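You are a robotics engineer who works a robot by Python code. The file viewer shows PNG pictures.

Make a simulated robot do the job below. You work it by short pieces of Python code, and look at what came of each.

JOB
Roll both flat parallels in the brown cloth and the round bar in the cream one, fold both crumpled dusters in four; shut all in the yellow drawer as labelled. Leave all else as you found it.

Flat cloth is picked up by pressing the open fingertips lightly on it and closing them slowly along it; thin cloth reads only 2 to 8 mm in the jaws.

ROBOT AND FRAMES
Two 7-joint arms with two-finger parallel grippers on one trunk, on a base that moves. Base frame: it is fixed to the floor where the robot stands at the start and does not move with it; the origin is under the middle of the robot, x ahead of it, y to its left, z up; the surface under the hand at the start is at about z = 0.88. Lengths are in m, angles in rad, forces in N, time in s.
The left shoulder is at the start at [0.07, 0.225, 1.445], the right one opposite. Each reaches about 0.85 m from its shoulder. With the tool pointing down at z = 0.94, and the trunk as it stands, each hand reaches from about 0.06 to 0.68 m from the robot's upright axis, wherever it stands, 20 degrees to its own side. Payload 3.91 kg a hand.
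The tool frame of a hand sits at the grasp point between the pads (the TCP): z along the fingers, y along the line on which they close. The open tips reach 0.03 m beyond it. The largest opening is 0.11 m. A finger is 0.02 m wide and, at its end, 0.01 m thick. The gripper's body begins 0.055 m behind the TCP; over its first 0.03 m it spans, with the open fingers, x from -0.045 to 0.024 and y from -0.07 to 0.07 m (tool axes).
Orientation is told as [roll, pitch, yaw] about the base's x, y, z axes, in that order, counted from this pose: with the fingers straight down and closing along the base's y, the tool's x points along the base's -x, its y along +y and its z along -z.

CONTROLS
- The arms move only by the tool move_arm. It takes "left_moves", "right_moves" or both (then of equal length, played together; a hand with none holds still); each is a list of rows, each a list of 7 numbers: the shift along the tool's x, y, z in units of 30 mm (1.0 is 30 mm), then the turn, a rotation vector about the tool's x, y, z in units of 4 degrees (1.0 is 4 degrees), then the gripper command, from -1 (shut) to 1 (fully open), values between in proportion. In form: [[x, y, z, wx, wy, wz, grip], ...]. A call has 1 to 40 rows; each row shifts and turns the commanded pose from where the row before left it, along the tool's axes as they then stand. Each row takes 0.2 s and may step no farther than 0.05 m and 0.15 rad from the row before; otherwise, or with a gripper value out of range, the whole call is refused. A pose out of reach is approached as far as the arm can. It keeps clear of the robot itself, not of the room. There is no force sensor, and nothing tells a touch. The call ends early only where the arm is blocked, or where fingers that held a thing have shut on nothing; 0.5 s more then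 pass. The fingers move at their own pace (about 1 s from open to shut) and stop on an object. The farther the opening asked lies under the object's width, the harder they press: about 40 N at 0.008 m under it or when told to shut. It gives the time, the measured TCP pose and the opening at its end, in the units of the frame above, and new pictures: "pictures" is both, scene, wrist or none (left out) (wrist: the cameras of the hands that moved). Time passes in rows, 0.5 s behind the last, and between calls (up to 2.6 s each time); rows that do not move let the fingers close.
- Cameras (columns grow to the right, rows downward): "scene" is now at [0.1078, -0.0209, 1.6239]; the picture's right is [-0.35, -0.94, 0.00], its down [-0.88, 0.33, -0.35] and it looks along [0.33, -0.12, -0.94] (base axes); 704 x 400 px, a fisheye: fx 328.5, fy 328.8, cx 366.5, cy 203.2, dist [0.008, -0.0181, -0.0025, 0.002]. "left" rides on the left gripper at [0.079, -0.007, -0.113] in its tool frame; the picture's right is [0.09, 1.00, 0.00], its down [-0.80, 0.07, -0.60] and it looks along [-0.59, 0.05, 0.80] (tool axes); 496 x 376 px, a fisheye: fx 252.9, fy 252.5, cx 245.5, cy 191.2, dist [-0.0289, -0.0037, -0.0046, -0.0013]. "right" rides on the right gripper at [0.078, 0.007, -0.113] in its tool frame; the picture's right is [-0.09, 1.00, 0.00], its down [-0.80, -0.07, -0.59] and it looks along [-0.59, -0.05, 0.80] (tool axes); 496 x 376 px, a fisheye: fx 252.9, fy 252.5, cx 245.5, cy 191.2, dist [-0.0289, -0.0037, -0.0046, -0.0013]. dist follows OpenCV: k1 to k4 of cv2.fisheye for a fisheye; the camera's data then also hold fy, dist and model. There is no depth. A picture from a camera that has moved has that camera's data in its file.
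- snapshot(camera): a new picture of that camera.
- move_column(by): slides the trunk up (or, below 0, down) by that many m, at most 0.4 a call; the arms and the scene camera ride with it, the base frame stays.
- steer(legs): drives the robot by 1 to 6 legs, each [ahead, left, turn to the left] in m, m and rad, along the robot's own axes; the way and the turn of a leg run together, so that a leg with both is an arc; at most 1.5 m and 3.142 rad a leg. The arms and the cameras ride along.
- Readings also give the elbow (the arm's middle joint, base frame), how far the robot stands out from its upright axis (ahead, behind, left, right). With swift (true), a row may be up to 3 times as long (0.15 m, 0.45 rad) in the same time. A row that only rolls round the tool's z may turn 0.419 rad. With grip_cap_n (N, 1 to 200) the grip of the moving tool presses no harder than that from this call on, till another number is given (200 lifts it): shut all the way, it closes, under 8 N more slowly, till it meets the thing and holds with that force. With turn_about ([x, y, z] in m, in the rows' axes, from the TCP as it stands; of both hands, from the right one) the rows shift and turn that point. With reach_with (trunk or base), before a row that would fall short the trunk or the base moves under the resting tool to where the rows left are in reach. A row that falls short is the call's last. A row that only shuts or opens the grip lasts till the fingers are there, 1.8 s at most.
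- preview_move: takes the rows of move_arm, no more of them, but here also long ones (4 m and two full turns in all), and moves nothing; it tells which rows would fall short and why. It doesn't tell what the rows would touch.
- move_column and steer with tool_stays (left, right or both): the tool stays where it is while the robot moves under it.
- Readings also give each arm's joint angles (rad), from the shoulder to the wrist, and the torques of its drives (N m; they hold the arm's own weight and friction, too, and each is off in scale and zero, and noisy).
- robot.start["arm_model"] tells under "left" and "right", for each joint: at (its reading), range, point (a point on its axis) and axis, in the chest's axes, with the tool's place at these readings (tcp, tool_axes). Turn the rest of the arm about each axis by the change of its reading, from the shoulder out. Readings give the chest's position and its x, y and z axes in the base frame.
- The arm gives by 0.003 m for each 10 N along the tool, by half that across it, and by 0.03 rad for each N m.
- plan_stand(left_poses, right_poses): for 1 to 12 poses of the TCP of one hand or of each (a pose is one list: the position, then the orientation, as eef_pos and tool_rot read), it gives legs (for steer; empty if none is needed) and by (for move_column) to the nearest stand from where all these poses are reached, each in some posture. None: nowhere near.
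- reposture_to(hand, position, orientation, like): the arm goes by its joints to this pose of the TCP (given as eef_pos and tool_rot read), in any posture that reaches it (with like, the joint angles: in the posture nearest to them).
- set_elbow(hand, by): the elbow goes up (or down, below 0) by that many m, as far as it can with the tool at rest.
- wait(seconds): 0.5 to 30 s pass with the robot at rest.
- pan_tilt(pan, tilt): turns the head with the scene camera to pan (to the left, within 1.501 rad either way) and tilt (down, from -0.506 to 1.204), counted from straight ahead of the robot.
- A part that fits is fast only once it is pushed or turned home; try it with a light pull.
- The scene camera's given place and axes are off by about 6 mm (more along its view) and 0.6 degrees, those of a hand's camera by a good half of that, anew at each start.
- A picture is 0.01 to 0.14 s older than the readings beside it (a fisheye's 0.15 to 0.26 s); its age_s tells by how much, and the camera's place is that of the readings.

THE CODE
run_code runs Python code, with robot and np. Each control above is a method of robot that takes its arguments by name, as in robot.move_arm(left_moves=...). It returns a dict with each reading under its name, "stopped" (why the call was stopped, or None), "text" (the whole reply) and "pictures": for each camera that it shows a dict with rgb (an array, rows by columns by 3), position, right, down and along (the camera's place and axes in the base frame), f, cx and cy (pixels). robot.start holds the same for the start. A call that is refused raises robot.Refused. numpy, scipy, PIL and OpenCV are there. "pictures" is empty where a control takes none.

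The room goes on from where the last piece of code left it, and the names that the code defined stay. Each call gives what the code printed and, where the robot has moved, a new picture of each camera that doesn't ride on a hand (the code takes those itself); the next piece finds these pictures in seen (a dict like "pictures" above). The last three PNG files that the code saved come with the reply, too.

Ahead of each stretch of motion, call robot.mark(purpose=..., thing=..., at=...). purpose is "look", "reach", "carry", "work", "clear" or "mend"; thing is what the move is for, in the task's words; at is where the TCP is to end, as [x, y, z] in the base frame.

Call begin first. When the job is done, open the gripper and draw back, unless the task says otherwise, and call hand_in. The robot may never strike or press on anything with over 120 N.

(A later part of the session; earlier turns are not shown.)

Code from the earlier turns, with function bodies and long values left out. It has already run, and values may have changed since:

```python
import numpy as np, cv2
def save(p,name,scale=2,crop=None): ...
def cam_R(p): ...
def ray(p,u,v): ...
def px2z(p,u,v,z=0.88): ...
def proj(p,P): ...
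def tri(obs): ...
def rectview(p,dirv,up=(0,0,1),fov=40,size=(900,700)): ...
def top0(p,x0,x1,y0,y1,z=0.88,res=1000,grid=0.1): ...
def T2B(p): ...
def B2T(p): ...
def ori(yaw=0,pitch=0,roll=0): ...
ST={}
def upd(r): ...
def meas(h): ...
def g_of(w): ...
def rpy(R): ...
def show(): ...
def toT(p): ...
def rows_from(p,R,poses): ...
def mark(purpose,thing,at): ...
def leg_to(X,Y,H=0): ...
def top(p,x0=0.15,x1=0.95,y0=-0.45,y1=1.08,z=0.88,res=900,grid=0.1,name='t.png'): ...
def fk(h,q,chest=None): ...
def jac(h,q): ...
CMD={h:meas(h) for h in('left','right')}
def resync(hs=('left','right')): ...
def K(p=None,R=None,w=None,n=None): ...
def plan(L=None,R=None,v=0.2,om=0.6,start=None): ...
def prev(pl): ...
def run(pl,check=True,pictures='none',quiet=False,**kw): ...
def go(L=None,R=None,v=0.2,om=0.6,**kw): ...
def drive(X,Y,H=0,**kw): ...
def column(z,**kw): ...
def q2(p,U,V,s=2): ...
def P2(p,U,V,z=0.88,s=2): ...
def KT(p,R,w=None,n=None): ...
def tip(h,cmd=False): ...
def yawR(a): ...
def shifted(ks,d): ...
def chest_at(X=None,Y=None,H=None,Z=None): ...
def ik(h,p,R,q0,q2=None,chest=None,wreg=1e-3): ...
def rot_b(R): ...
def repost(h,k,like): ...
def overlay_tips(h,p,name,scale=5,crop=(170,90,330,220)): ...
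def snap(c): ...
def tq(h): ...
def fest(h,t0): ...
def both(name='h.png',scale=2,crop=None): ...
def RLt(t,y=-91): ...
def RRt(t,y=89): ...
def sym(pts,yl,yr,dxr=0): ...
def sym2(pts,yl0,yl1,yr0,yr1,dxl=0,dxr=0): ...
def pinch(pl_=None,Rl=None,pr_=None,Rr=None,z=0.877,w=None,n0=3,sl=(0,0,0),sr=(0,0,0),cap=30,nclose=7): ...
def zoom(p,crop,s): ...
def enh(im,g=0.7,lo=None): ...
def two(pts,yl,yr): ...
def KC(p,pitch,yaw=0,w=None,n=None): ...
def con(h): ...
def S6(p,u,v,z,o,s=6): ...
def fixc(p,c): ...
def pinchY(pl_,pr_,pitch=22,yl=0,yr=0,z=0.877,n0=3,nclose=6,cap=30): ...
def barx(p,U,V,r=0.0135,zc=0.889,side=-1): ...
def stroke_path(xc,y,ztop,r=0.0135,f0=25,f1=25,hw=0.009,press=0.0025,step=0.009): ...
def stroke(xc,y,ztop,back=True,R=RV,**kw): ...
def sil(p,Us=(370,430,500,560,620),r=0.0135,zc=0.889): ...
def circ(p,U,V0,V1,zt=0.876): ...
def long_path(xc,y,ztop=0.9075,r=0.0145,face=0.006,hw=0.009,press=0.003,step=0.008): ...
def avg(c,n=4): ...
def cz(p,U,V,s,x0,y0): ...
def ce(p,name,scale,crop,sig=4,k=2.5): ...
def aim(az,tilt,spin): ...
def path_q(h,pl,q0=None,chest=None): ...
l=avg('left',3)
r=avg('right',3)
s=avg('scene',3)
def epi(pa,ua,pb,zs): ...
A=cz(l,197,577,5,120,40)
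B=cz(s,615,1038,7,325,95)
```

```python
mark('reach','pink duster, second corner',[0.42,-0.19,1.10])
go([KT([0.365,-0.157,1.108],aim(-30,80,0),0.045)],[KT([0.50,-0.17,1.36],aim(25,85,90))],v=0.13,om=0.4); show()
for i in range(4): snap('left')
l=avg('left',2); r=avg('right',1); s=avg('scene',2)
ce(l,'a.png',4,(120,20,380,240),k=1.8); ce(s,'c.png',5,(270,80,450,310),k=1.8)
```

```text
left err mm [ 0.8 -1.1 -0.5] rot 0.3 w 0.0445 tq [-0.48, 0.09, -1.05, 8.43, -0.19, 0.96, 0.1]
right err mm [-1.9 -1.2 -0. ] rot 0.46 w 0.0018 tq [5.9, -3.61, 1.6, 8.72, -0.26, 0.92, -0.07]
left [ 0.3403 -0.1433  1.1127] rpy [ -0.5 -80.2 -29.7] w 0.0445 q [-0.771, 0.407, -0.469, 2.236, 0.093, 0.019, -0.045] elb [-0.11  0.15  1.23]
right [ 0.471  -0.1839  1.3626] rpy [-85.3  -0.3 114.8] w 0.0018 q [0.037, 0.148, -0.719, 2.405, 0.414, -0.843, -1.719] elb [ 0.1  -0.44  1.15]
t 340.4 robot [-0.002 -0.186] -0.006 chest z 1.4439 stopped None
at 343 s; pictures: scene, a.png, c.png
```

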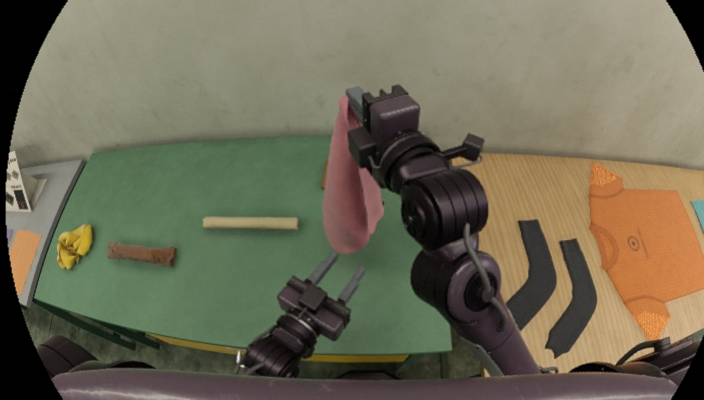

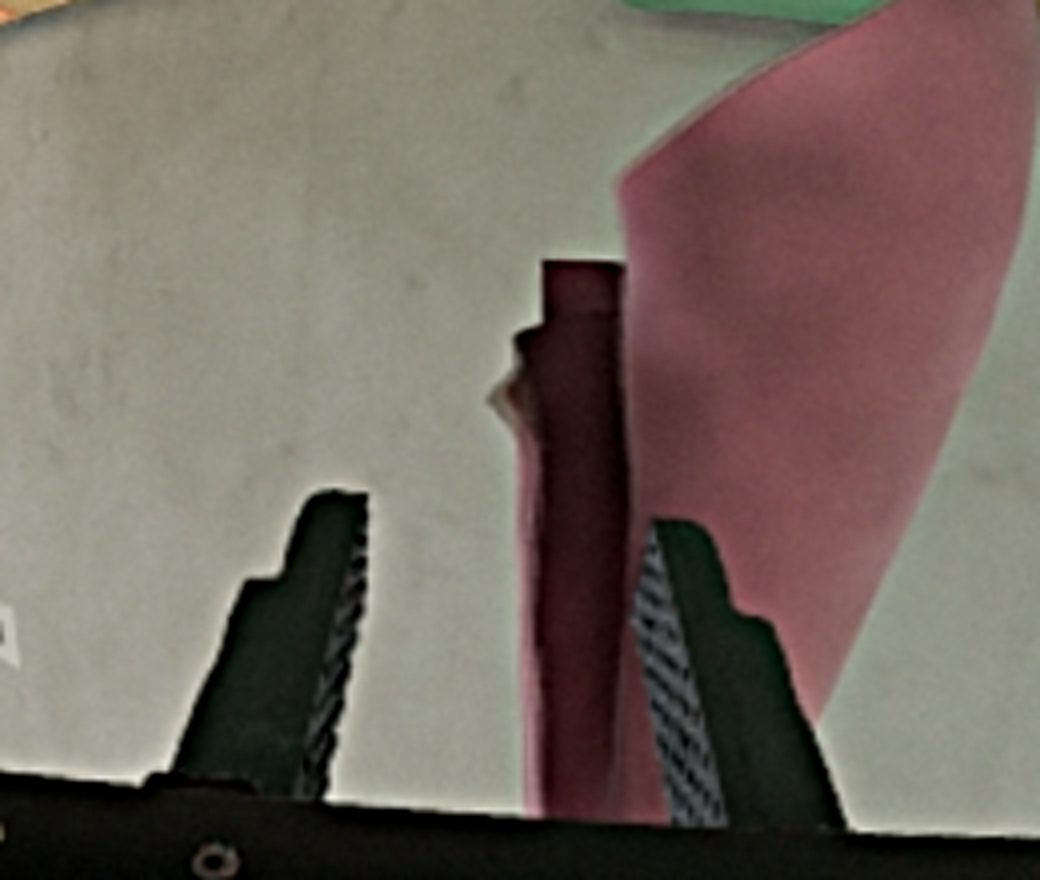

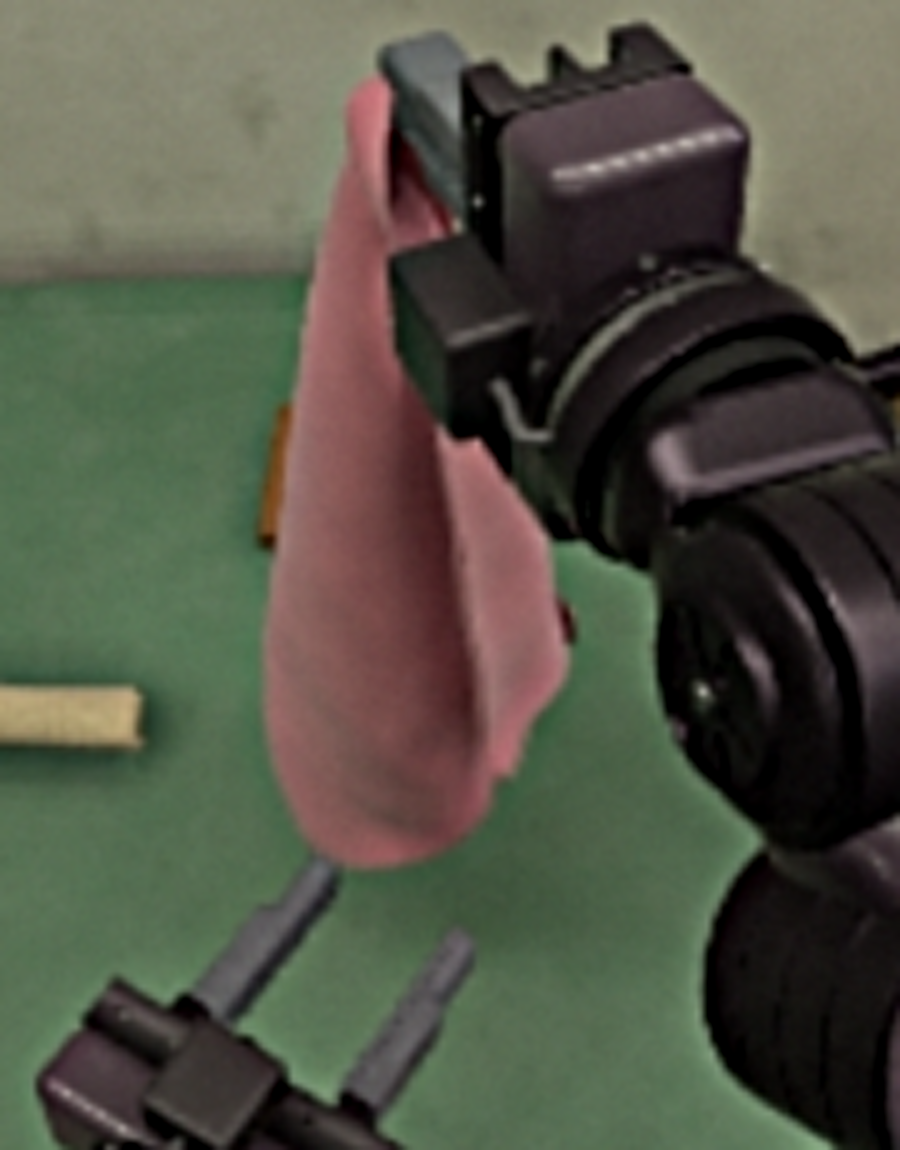

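```python
def intool(h,X):
    p,R=meas(h); return np.round(R.T@(X-tip(h)),4)
for a,b in[((487,400),(512,775)),((515,338),(567,665)),((543,262),(572,630))]:
    X,e=tri([cz(l,*a,4,120,20),cz(s,*b,5,270,80)]); print(np.round(X,4),e,intool('left',X))
def match(pa,ua,pb,poly):
    "point on polyline poly (pixels in pb) that meets the ray ua of pa"
    poly=np.array(poly,float); best=None
    for i in range(len(poly)-1):
        for t in np.linspace(0,1,21):
            u=poly[i]*(1-t)+poly[i+1]*t; X,e=tri([(pa,*ua),(pb,*u)]); c=np.abs(e).sum()
            if best is None or c<best[0]: best=(c,X)
    return best
# check the scene camera against the known left fingertips
p,R=meas('left')
for sg in(1,-1): print((proj(s,(tip('left')+R[:,1]*sg*0.0272-R[:,0]*0.0)[None])[0]-[270,80]+.5)*5-.5)
print((proj(s,tip('right')[None])[0]-[270,80]+.5)*5-.5)
ce(l,'a.png',10,(220,70,290,170),k=1.5); ce(s,'c.png',12,(340,160,400,250),k=2.5,sig=3)
```

```text
[ 0.4221 -0.1965  1.0928] [array([-0.8, -0.3]), array([-0.3, -0.2])] [ 0.0031 -0.0049  0.0695]
[ 0.476  -0.2195  1.0846] [array([-0.4, -0.2]), array([-0.2, -0.1])] [0.0012 0.0024 0.1282]
[ 0.5051 -0.2255  1.0638] [array([1.5, 0.5]), array([0.8, 0.4])] [0.017  0.0119 0.1595]
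[339.1418177  859.33461665]
[470.75377634 929.83021172]
[427.7520178   64.22151899]
at 343 s; pictures: a.png, c.png
```

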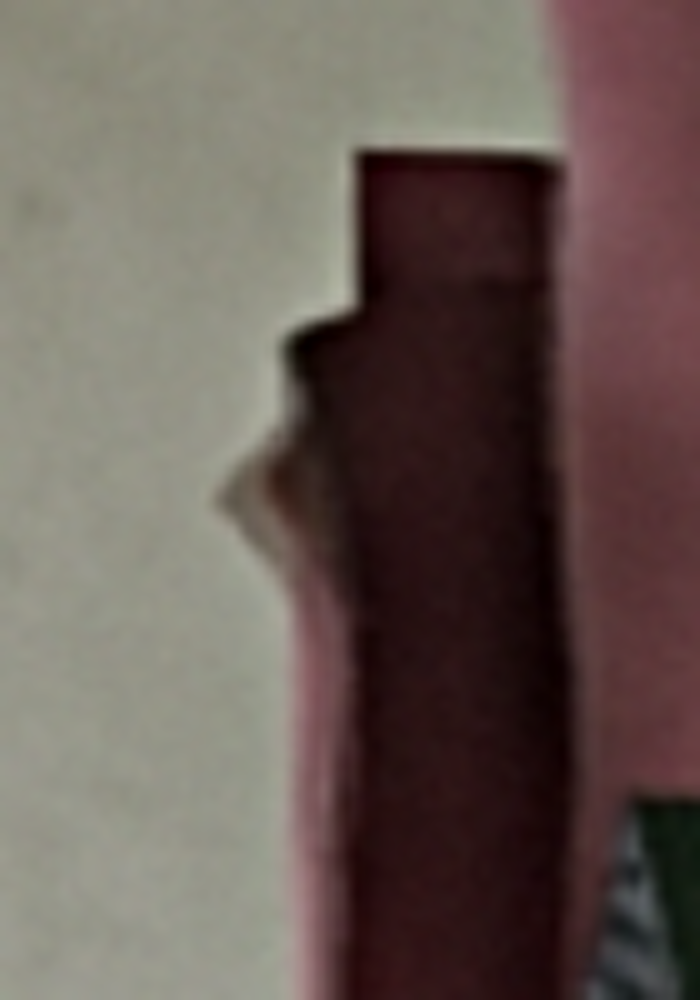

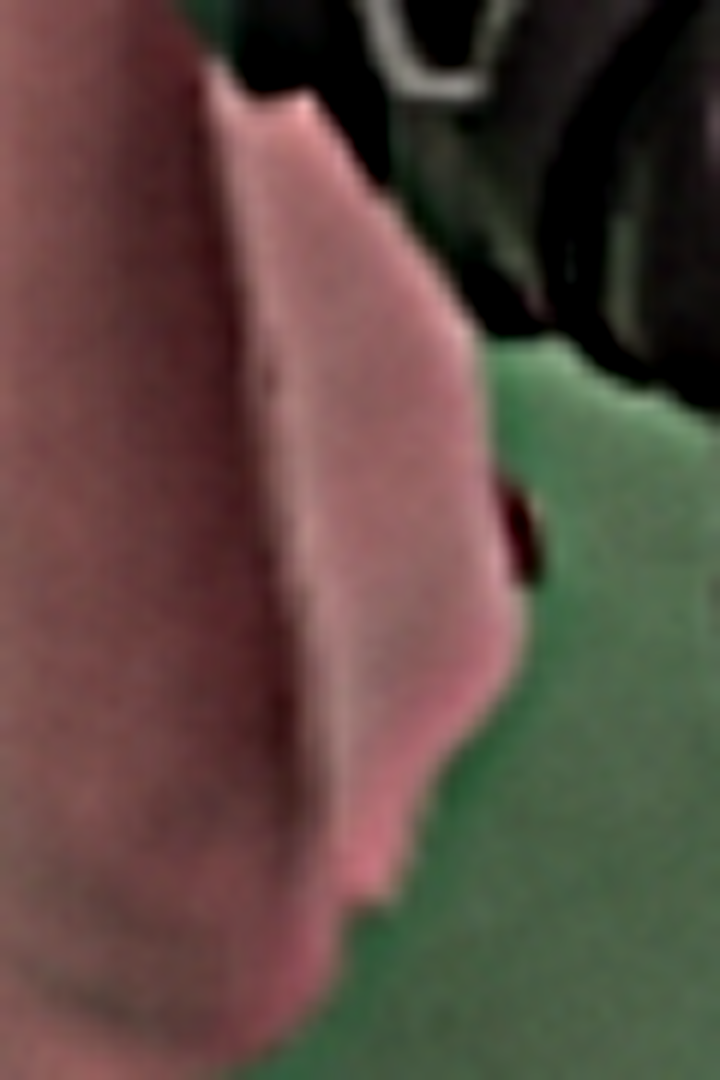

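```python
p,R=meas('left'); Rl=CMD['left'][1]
tgt=tip('left')+R@np.array([-0.008,-0.002,0.0915])
mid=tip('left')+R@np.array([-0.008,-0.002,0.045])
off=CMD['left'][0]-p
mark('reach','pink duster, second corner',tgt-0.03*R[:,2])
go([KT(mid+off,Rl,0.027,n=4),KT(tgt+off,Rl,n=4)],None)
l=snap('left'); s=snap('scene'); ce(l,'a.png',5,(160,60,340,230),k=1.5); ce(s,'c.png',6,(290,140,430,300),k=1.8)
```

```text
left err mm [ 0.4 -1.5 -0.2] rot 0.18 w 0.0265 tq [2.84, -2.4, -1.31, 8.68, -0.22, 0.91, 0.09]
at 346 s; pictures: scene, a.png, c.png
```

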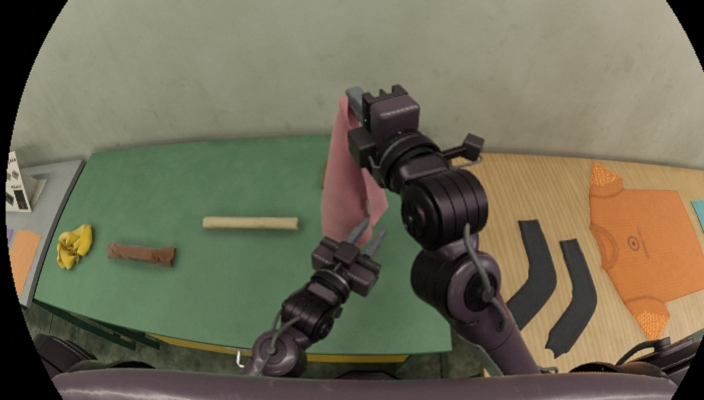

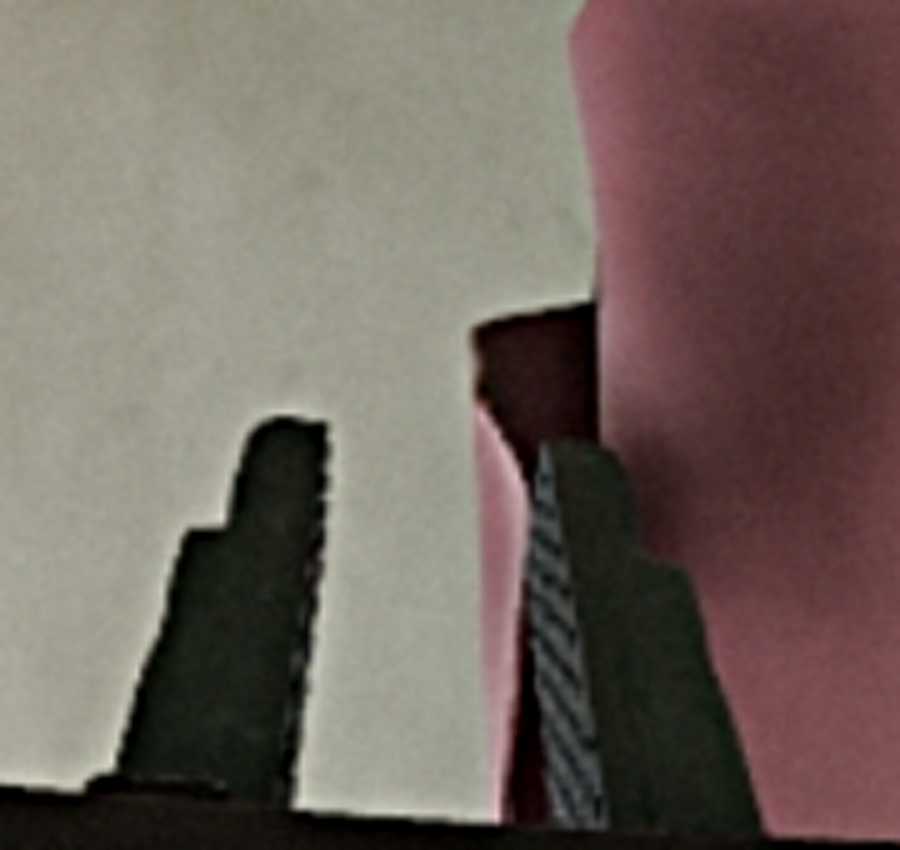

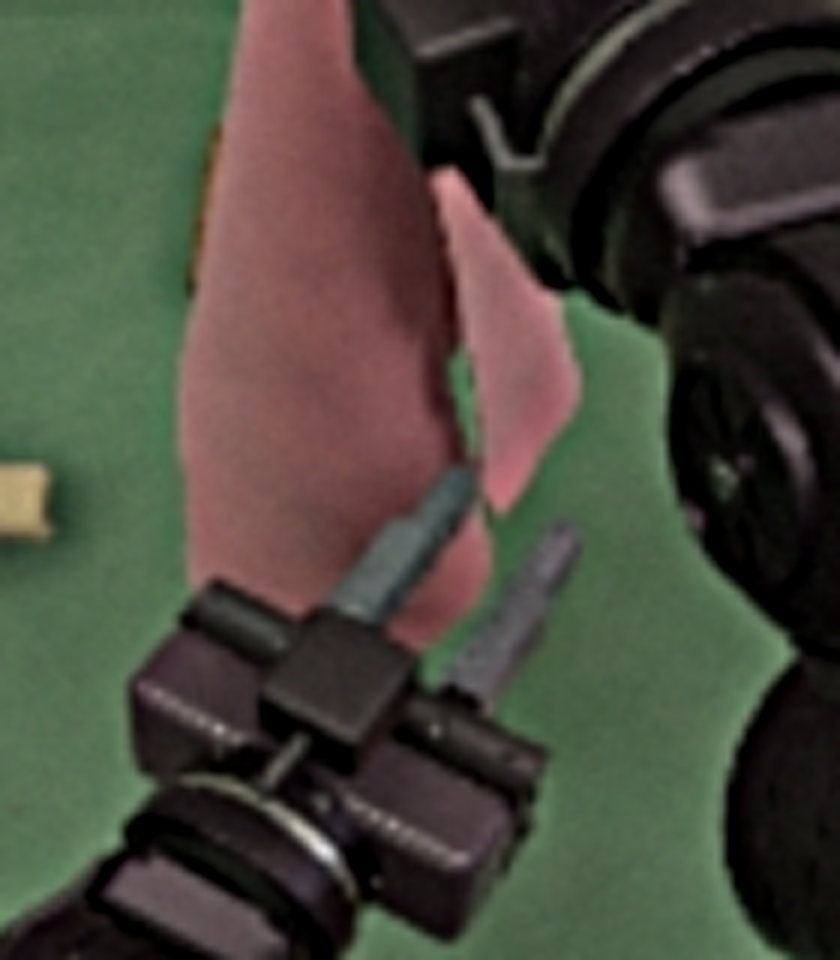

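```python
l=avg('left',2); s=avg('scene',3); r=snap('right')
ce(l,'a.png',8,(200,100,310,230),k=1.5); ce(s,'c.png',12,(335,160,400,260),k=1.8); save(r,'b.png',2)
for a,b in[((480,400),(500,515)),((475,330),(580,390))]:
    X,e=tri([cz(l,*a,5,160,60),cz(s,*b,6,290,140)]); print(np.round(X,4),e,intool('left',X))
show()
```

```text
[ 0.4454 -0.2007  1.0859] [array([1.7, 0.6]), array([0.5, 0.2])] [0.0144 0.0059 0.0013]
[ 0.4934 -0.2272  1.0871] [array([-0., -0.]), array([-0., -0.])] [0.0036 0.0071 0.0551]
left [ 0.4179 -0.1916  1.1055] rpy [  0.6 -80.  -30.8] w 0.0265 q [-0.473, 0.222, -0.538, 2.046, 0.061, -0.129, -0.066] elb [-0.05  0.1   1.17]
right [ 0.4709 -0.1843  1.3626] rpy [-85.3  -0.3 114.8] w 0.0018 q [0.037, 0.15, -0.721, 2.407, 0.415, -0.843, -1.721] elb [ 0.1  -0.44  1.15]
t 345.6 robot [-0.002 -0.186] -0.006 chest z 1.4439 stopped None
at 348 s; pictures: a.png, c.png, b.png
```

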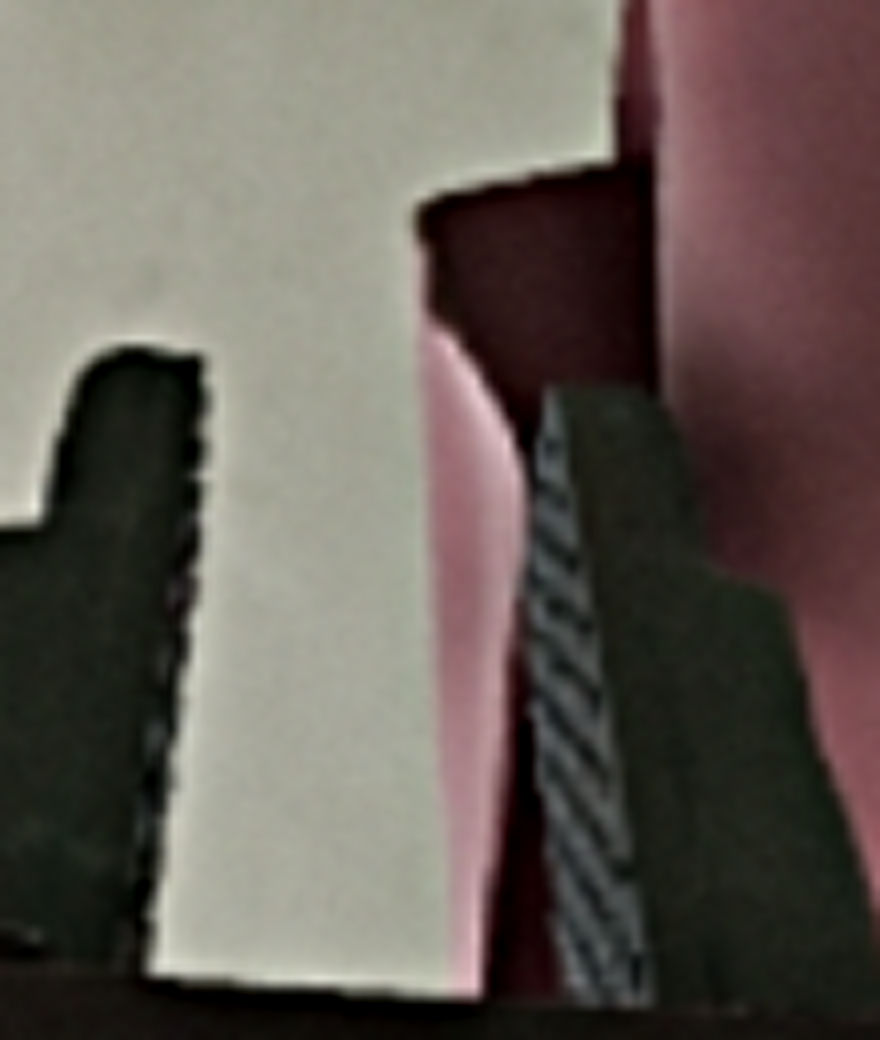

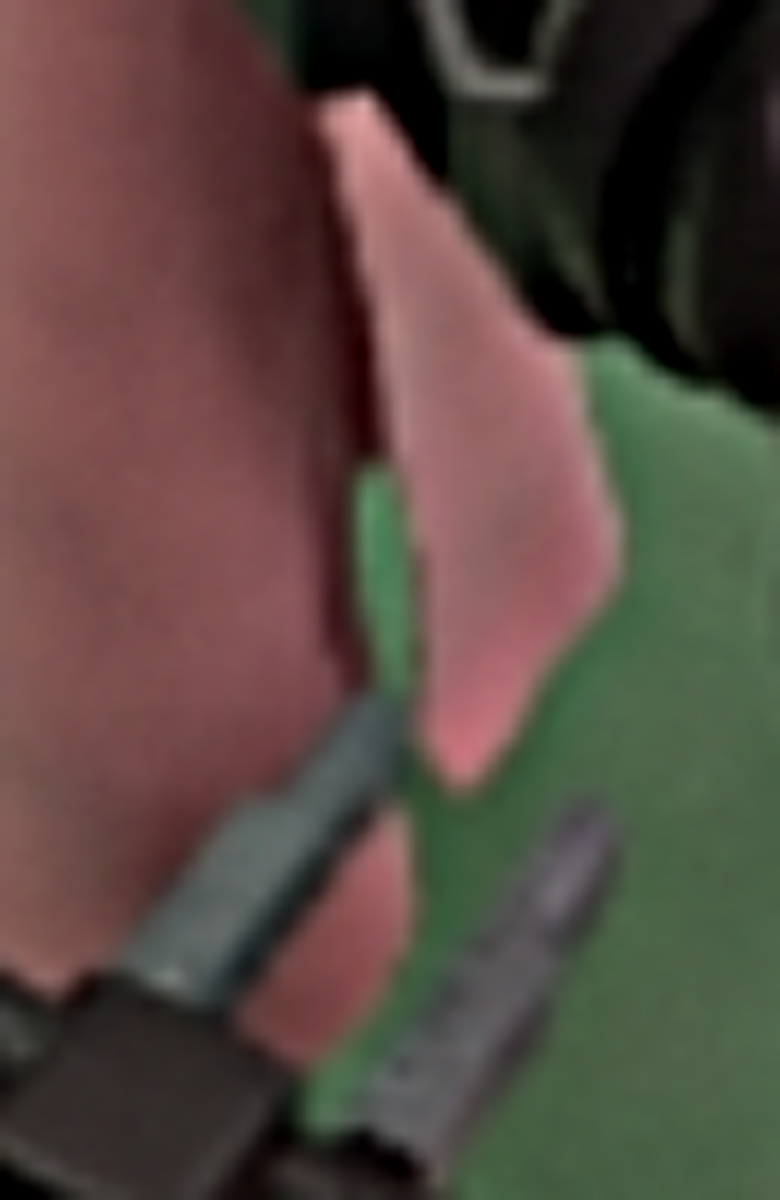

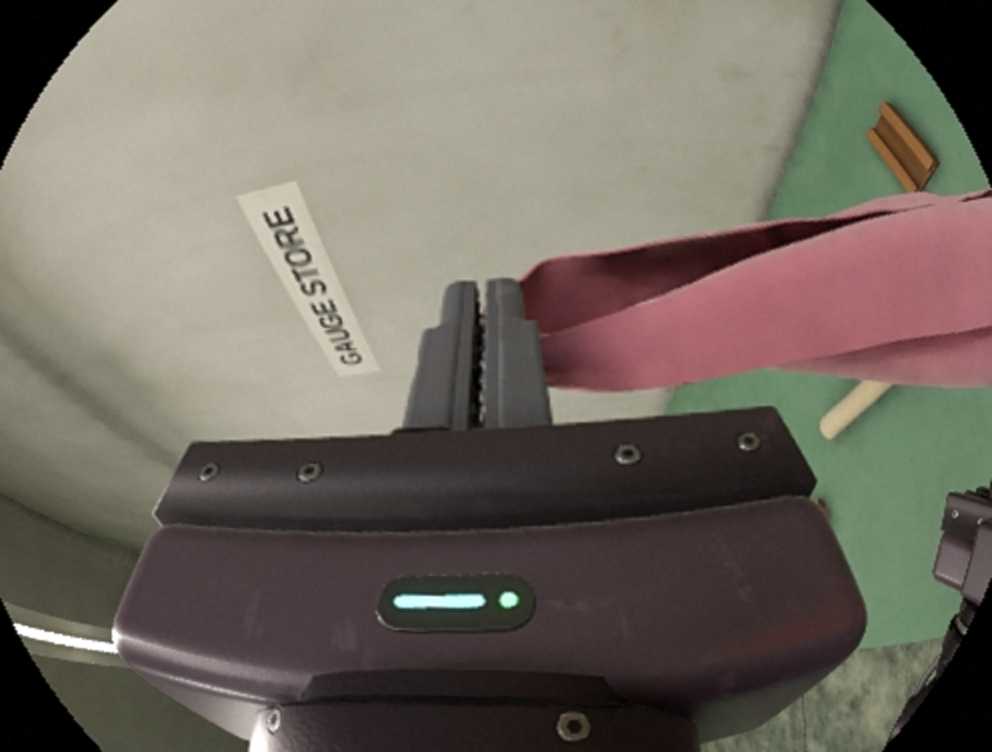

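```python
p,R=meas('left'); off=CMD['left'][0]-p
tgt=tip('left')+R@np.array([0.004,0.003,0.02])
go([KT(tgt+off,aim(-17,80,0),n=4)],None)
snap('left');snap('left');l=snap('left'); s=avg('scene',2)
ce(l,'a.png',8,(200,100,310,230),k=1.5); ce(s,'c.png',10,(325,160,410,260),k=1.8)
```

```text
left err mm [-0.2 -0.9 -0.3] rot 0.23 w 0.0265 tq [1.86, -4.48, -3.12, 8.59, -0.52, 0.95, 0.07]
at 351 s; pictures: scene, a.png, c.png
```

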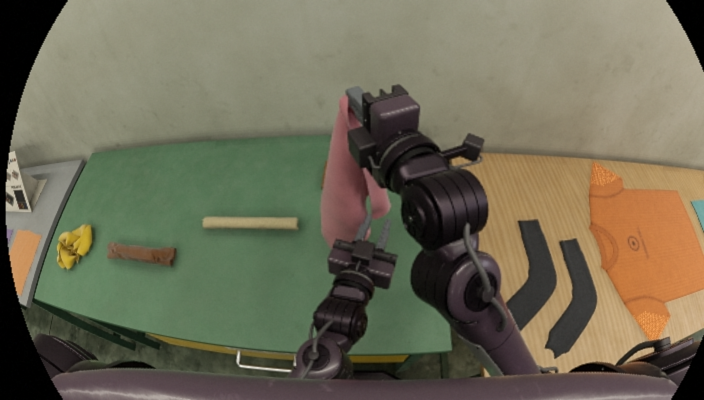

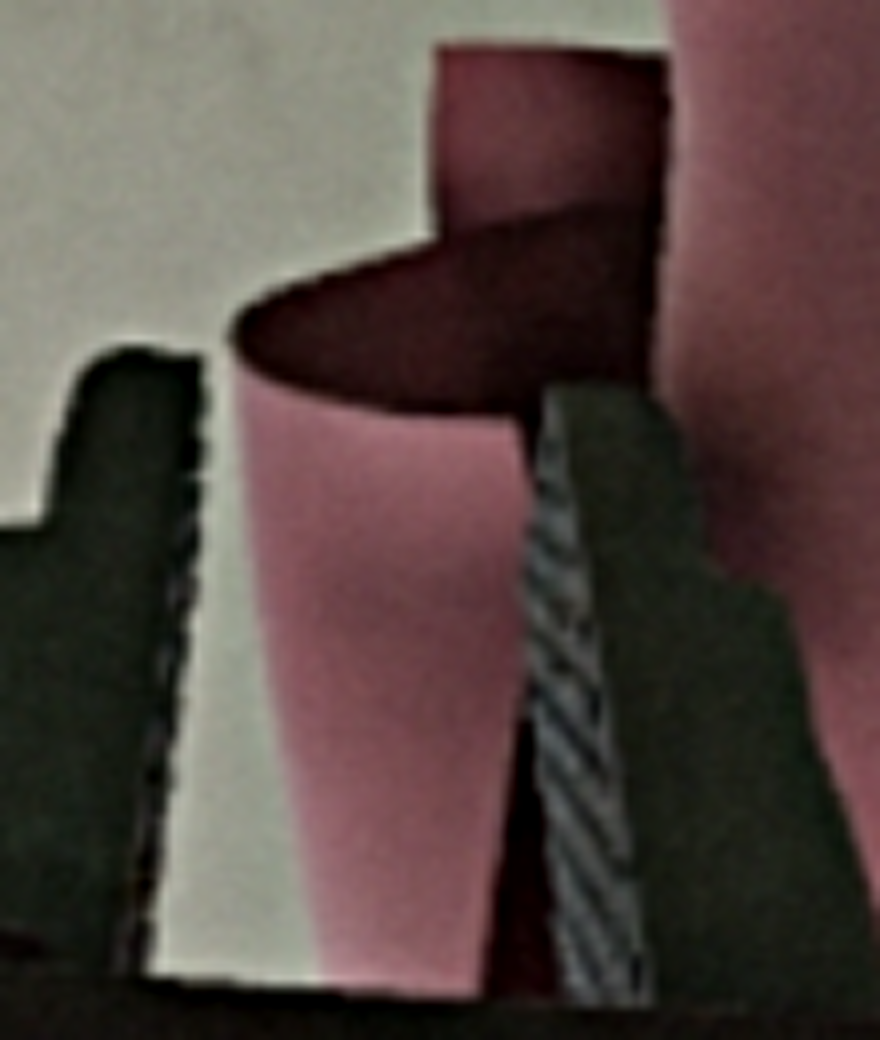

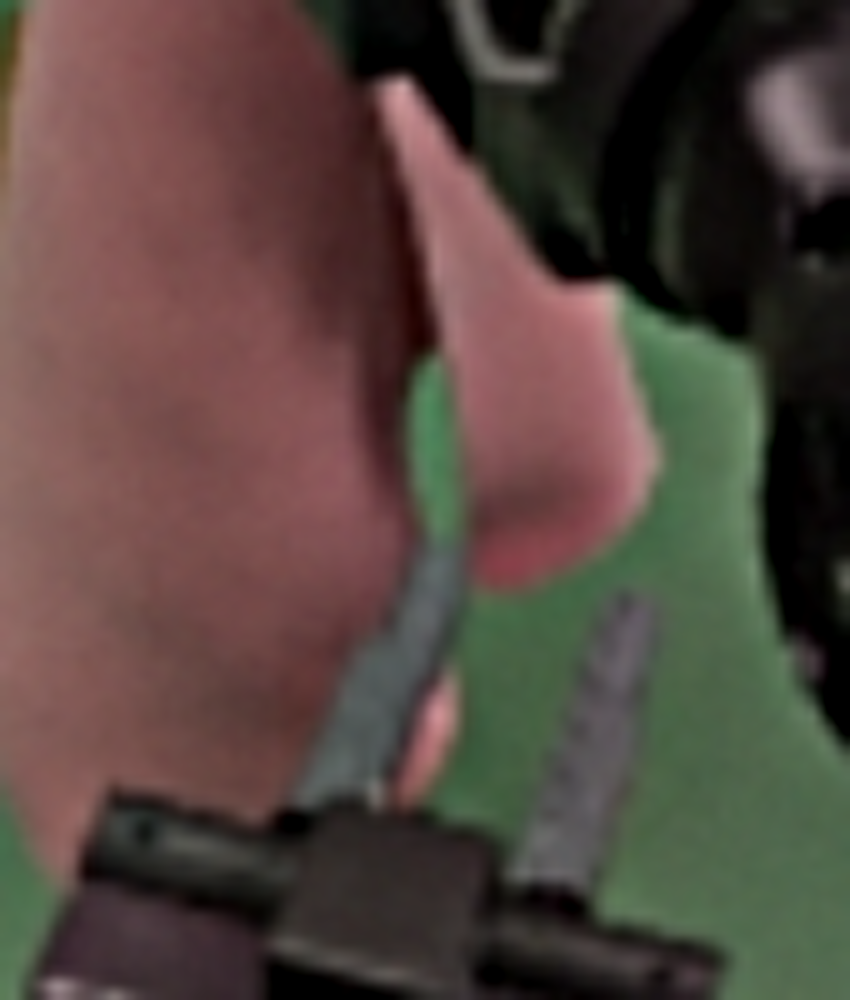

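```python
go([K(w=0.046,n=2),K(n=1)],None)
snap('left');snap('left');l=snap('left'); s=avg('scene',2)
ce(l,'a.png',7,(180,100,330,230),k=1.5); ce(s,'c.png',10,(325,160,410,260),k=1.8)
```

```text
left err mm [ 0.2 -1.6 -0.5] rot 0.29 w 0.0455 tq [2.38, -4.48, -3.29, 8.57, -0.51, 0.89, 0.05]
at 353 s; pictures: scene, a.png, c.png
```

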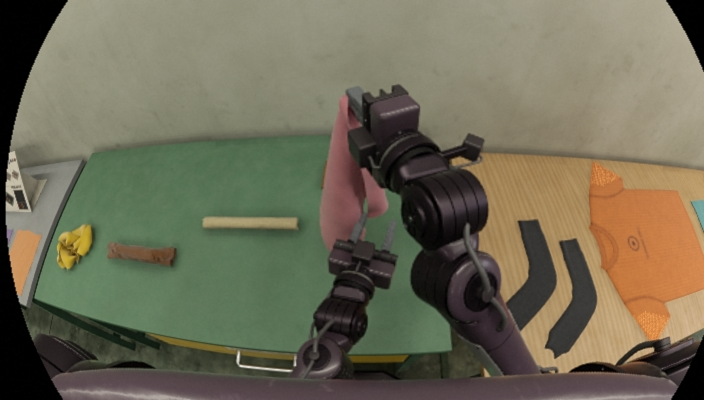

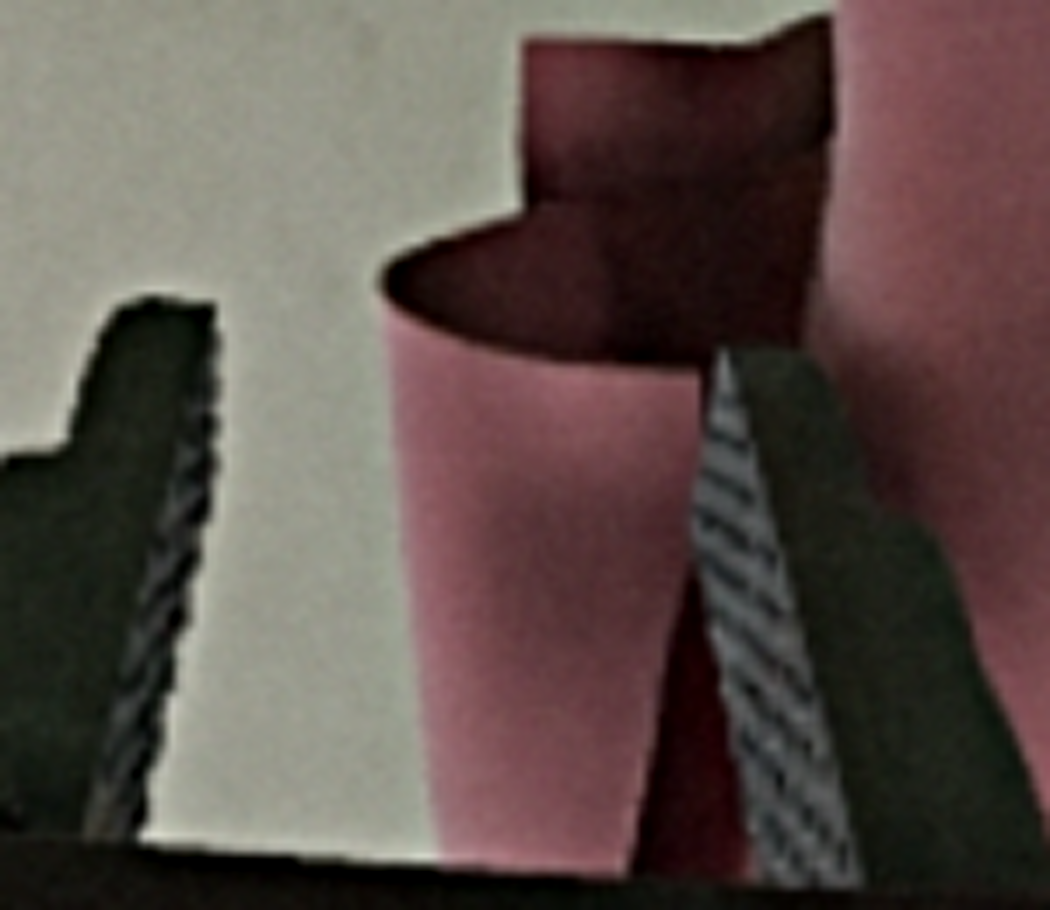

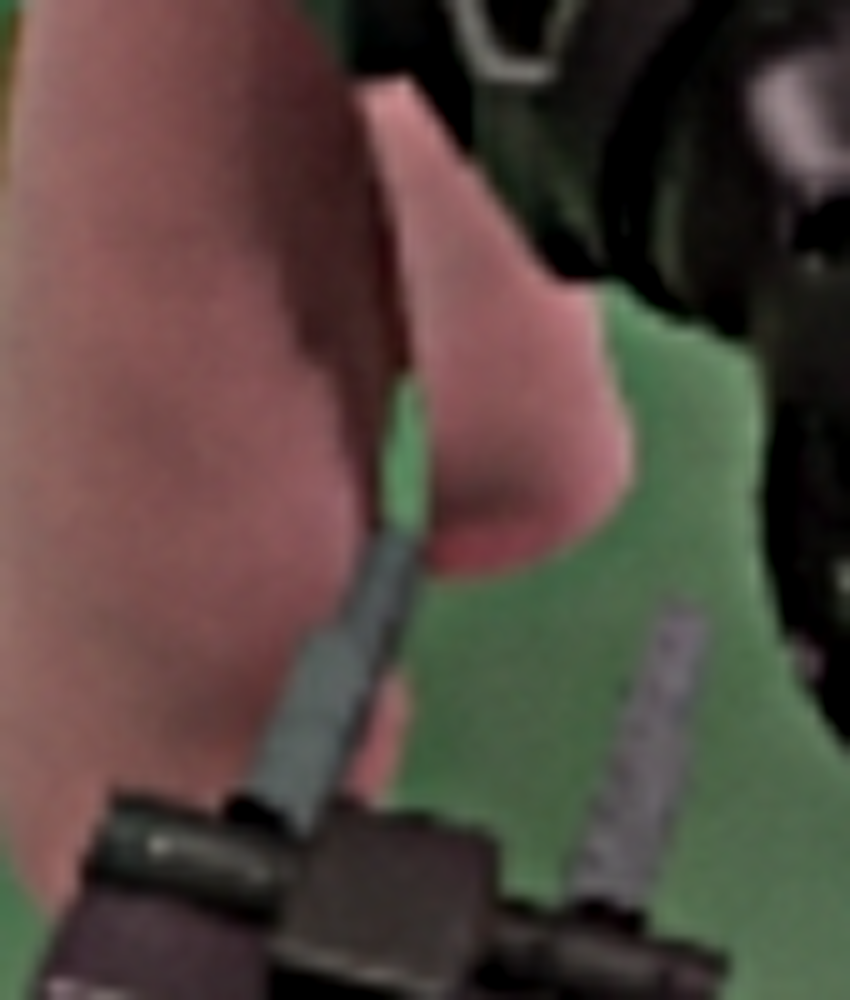

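```python
mark('mend','pink duster, second corner',[0.385,-0.175,1.105])
go([KT([0.409,-0.185,1.098],aim(-27,80,0),0.036,n=4)],None)
for i in range(4): snap('left')
l=snap('left'); s=avg('scene',2); l2=snap('left')
ce(l,'a.png',7,(180,80,330,210),k=1.5); ce(s,'c.png',10,(325,160,410,270),k=1.8); ce(l2,'b.png',7,(180,80,330,210),k=1.5)
```

```text
left err mm [-0.2 -1.7 -0.3] rot 0.28 w 0.0356 tq [1.07, -2.37, -1.76, 8.44, -0.24, 1.04, 0.05]
at 356 s; pictures: scene, a.png, c.png, b.png
```

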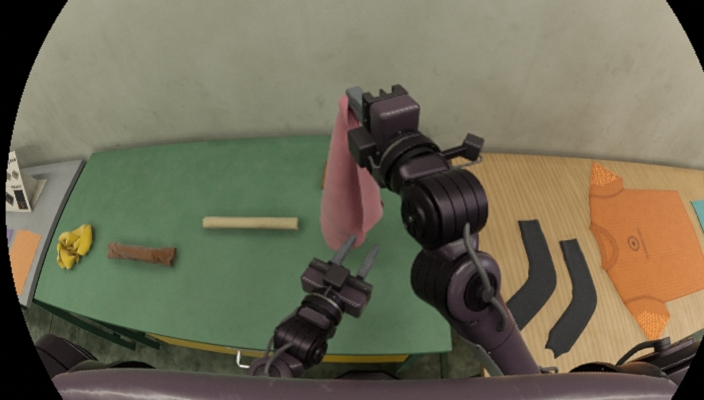

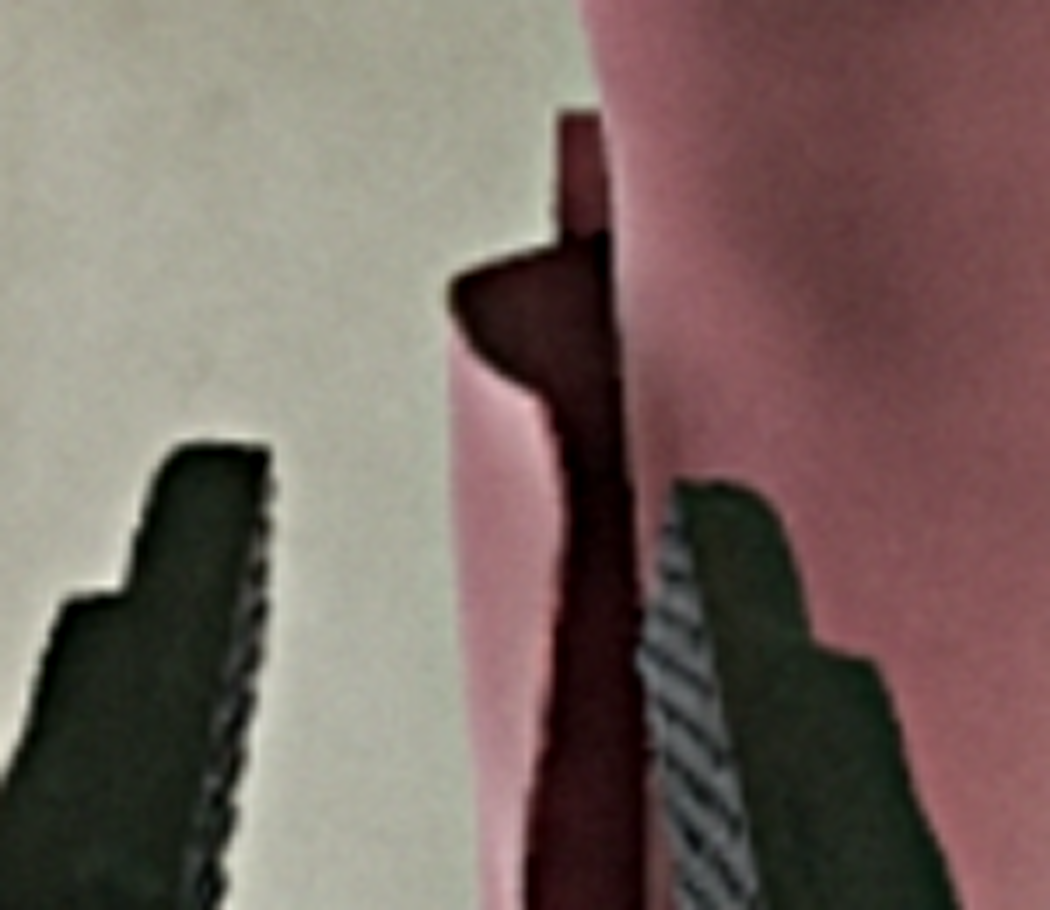

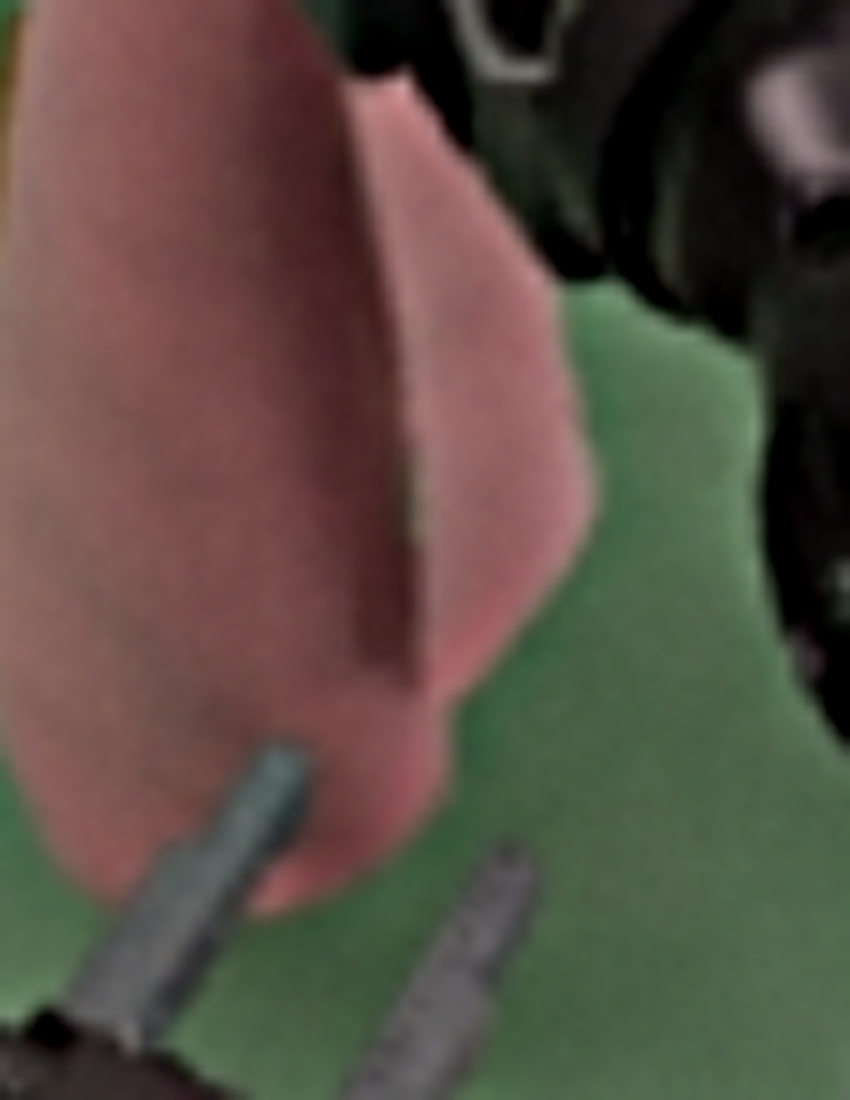

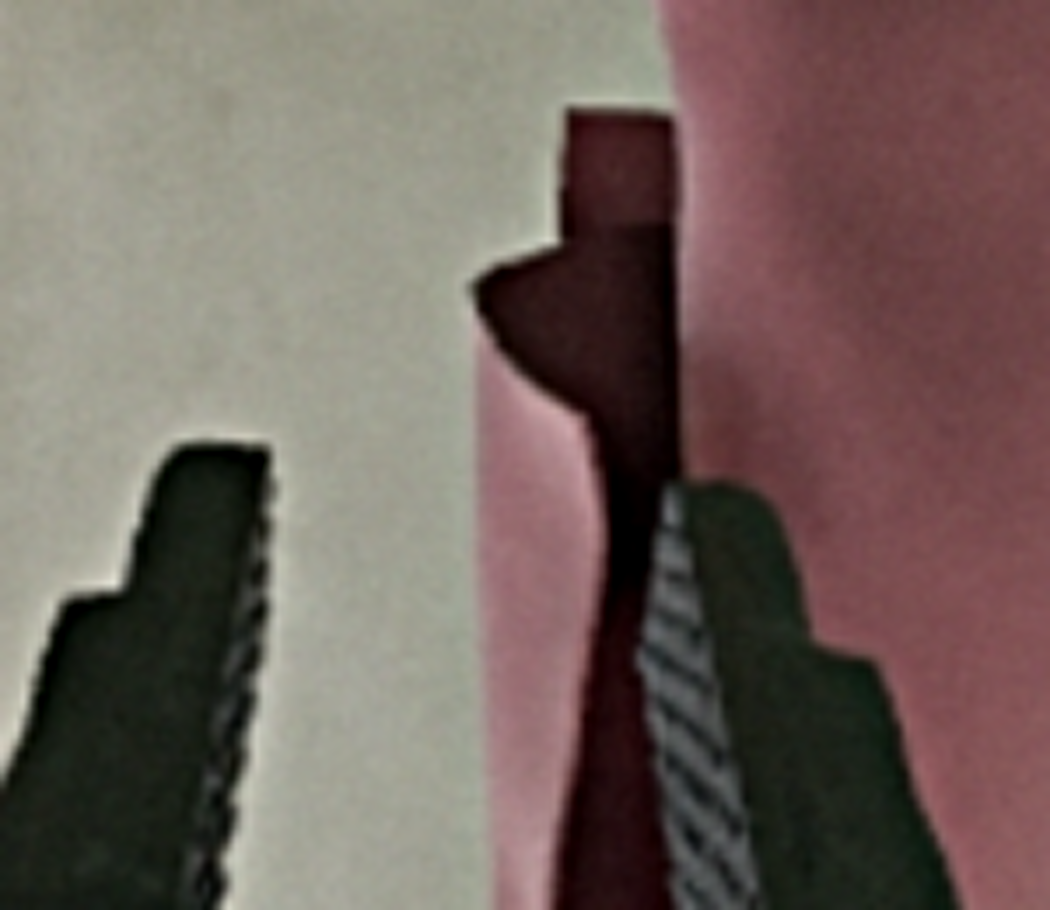

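```python
for i in range(6): snap('left')
l=snap('left'); s=avg('scene',3); l2=snap('left')
print(np.abs(l['rgb'].astype(int)-l2['rgb']).mean())
ce(l,'a.png',7,(180,80,330,210),k=1.5); ce(s,'c.png',10,(325,160,410,270),k=1.8); ce(l2,'b.png',7,(180,80,330,210),k=1.5)
```

```text
12.304419397735073
at 357 s; pictures: a.png, c.png, b.png
```

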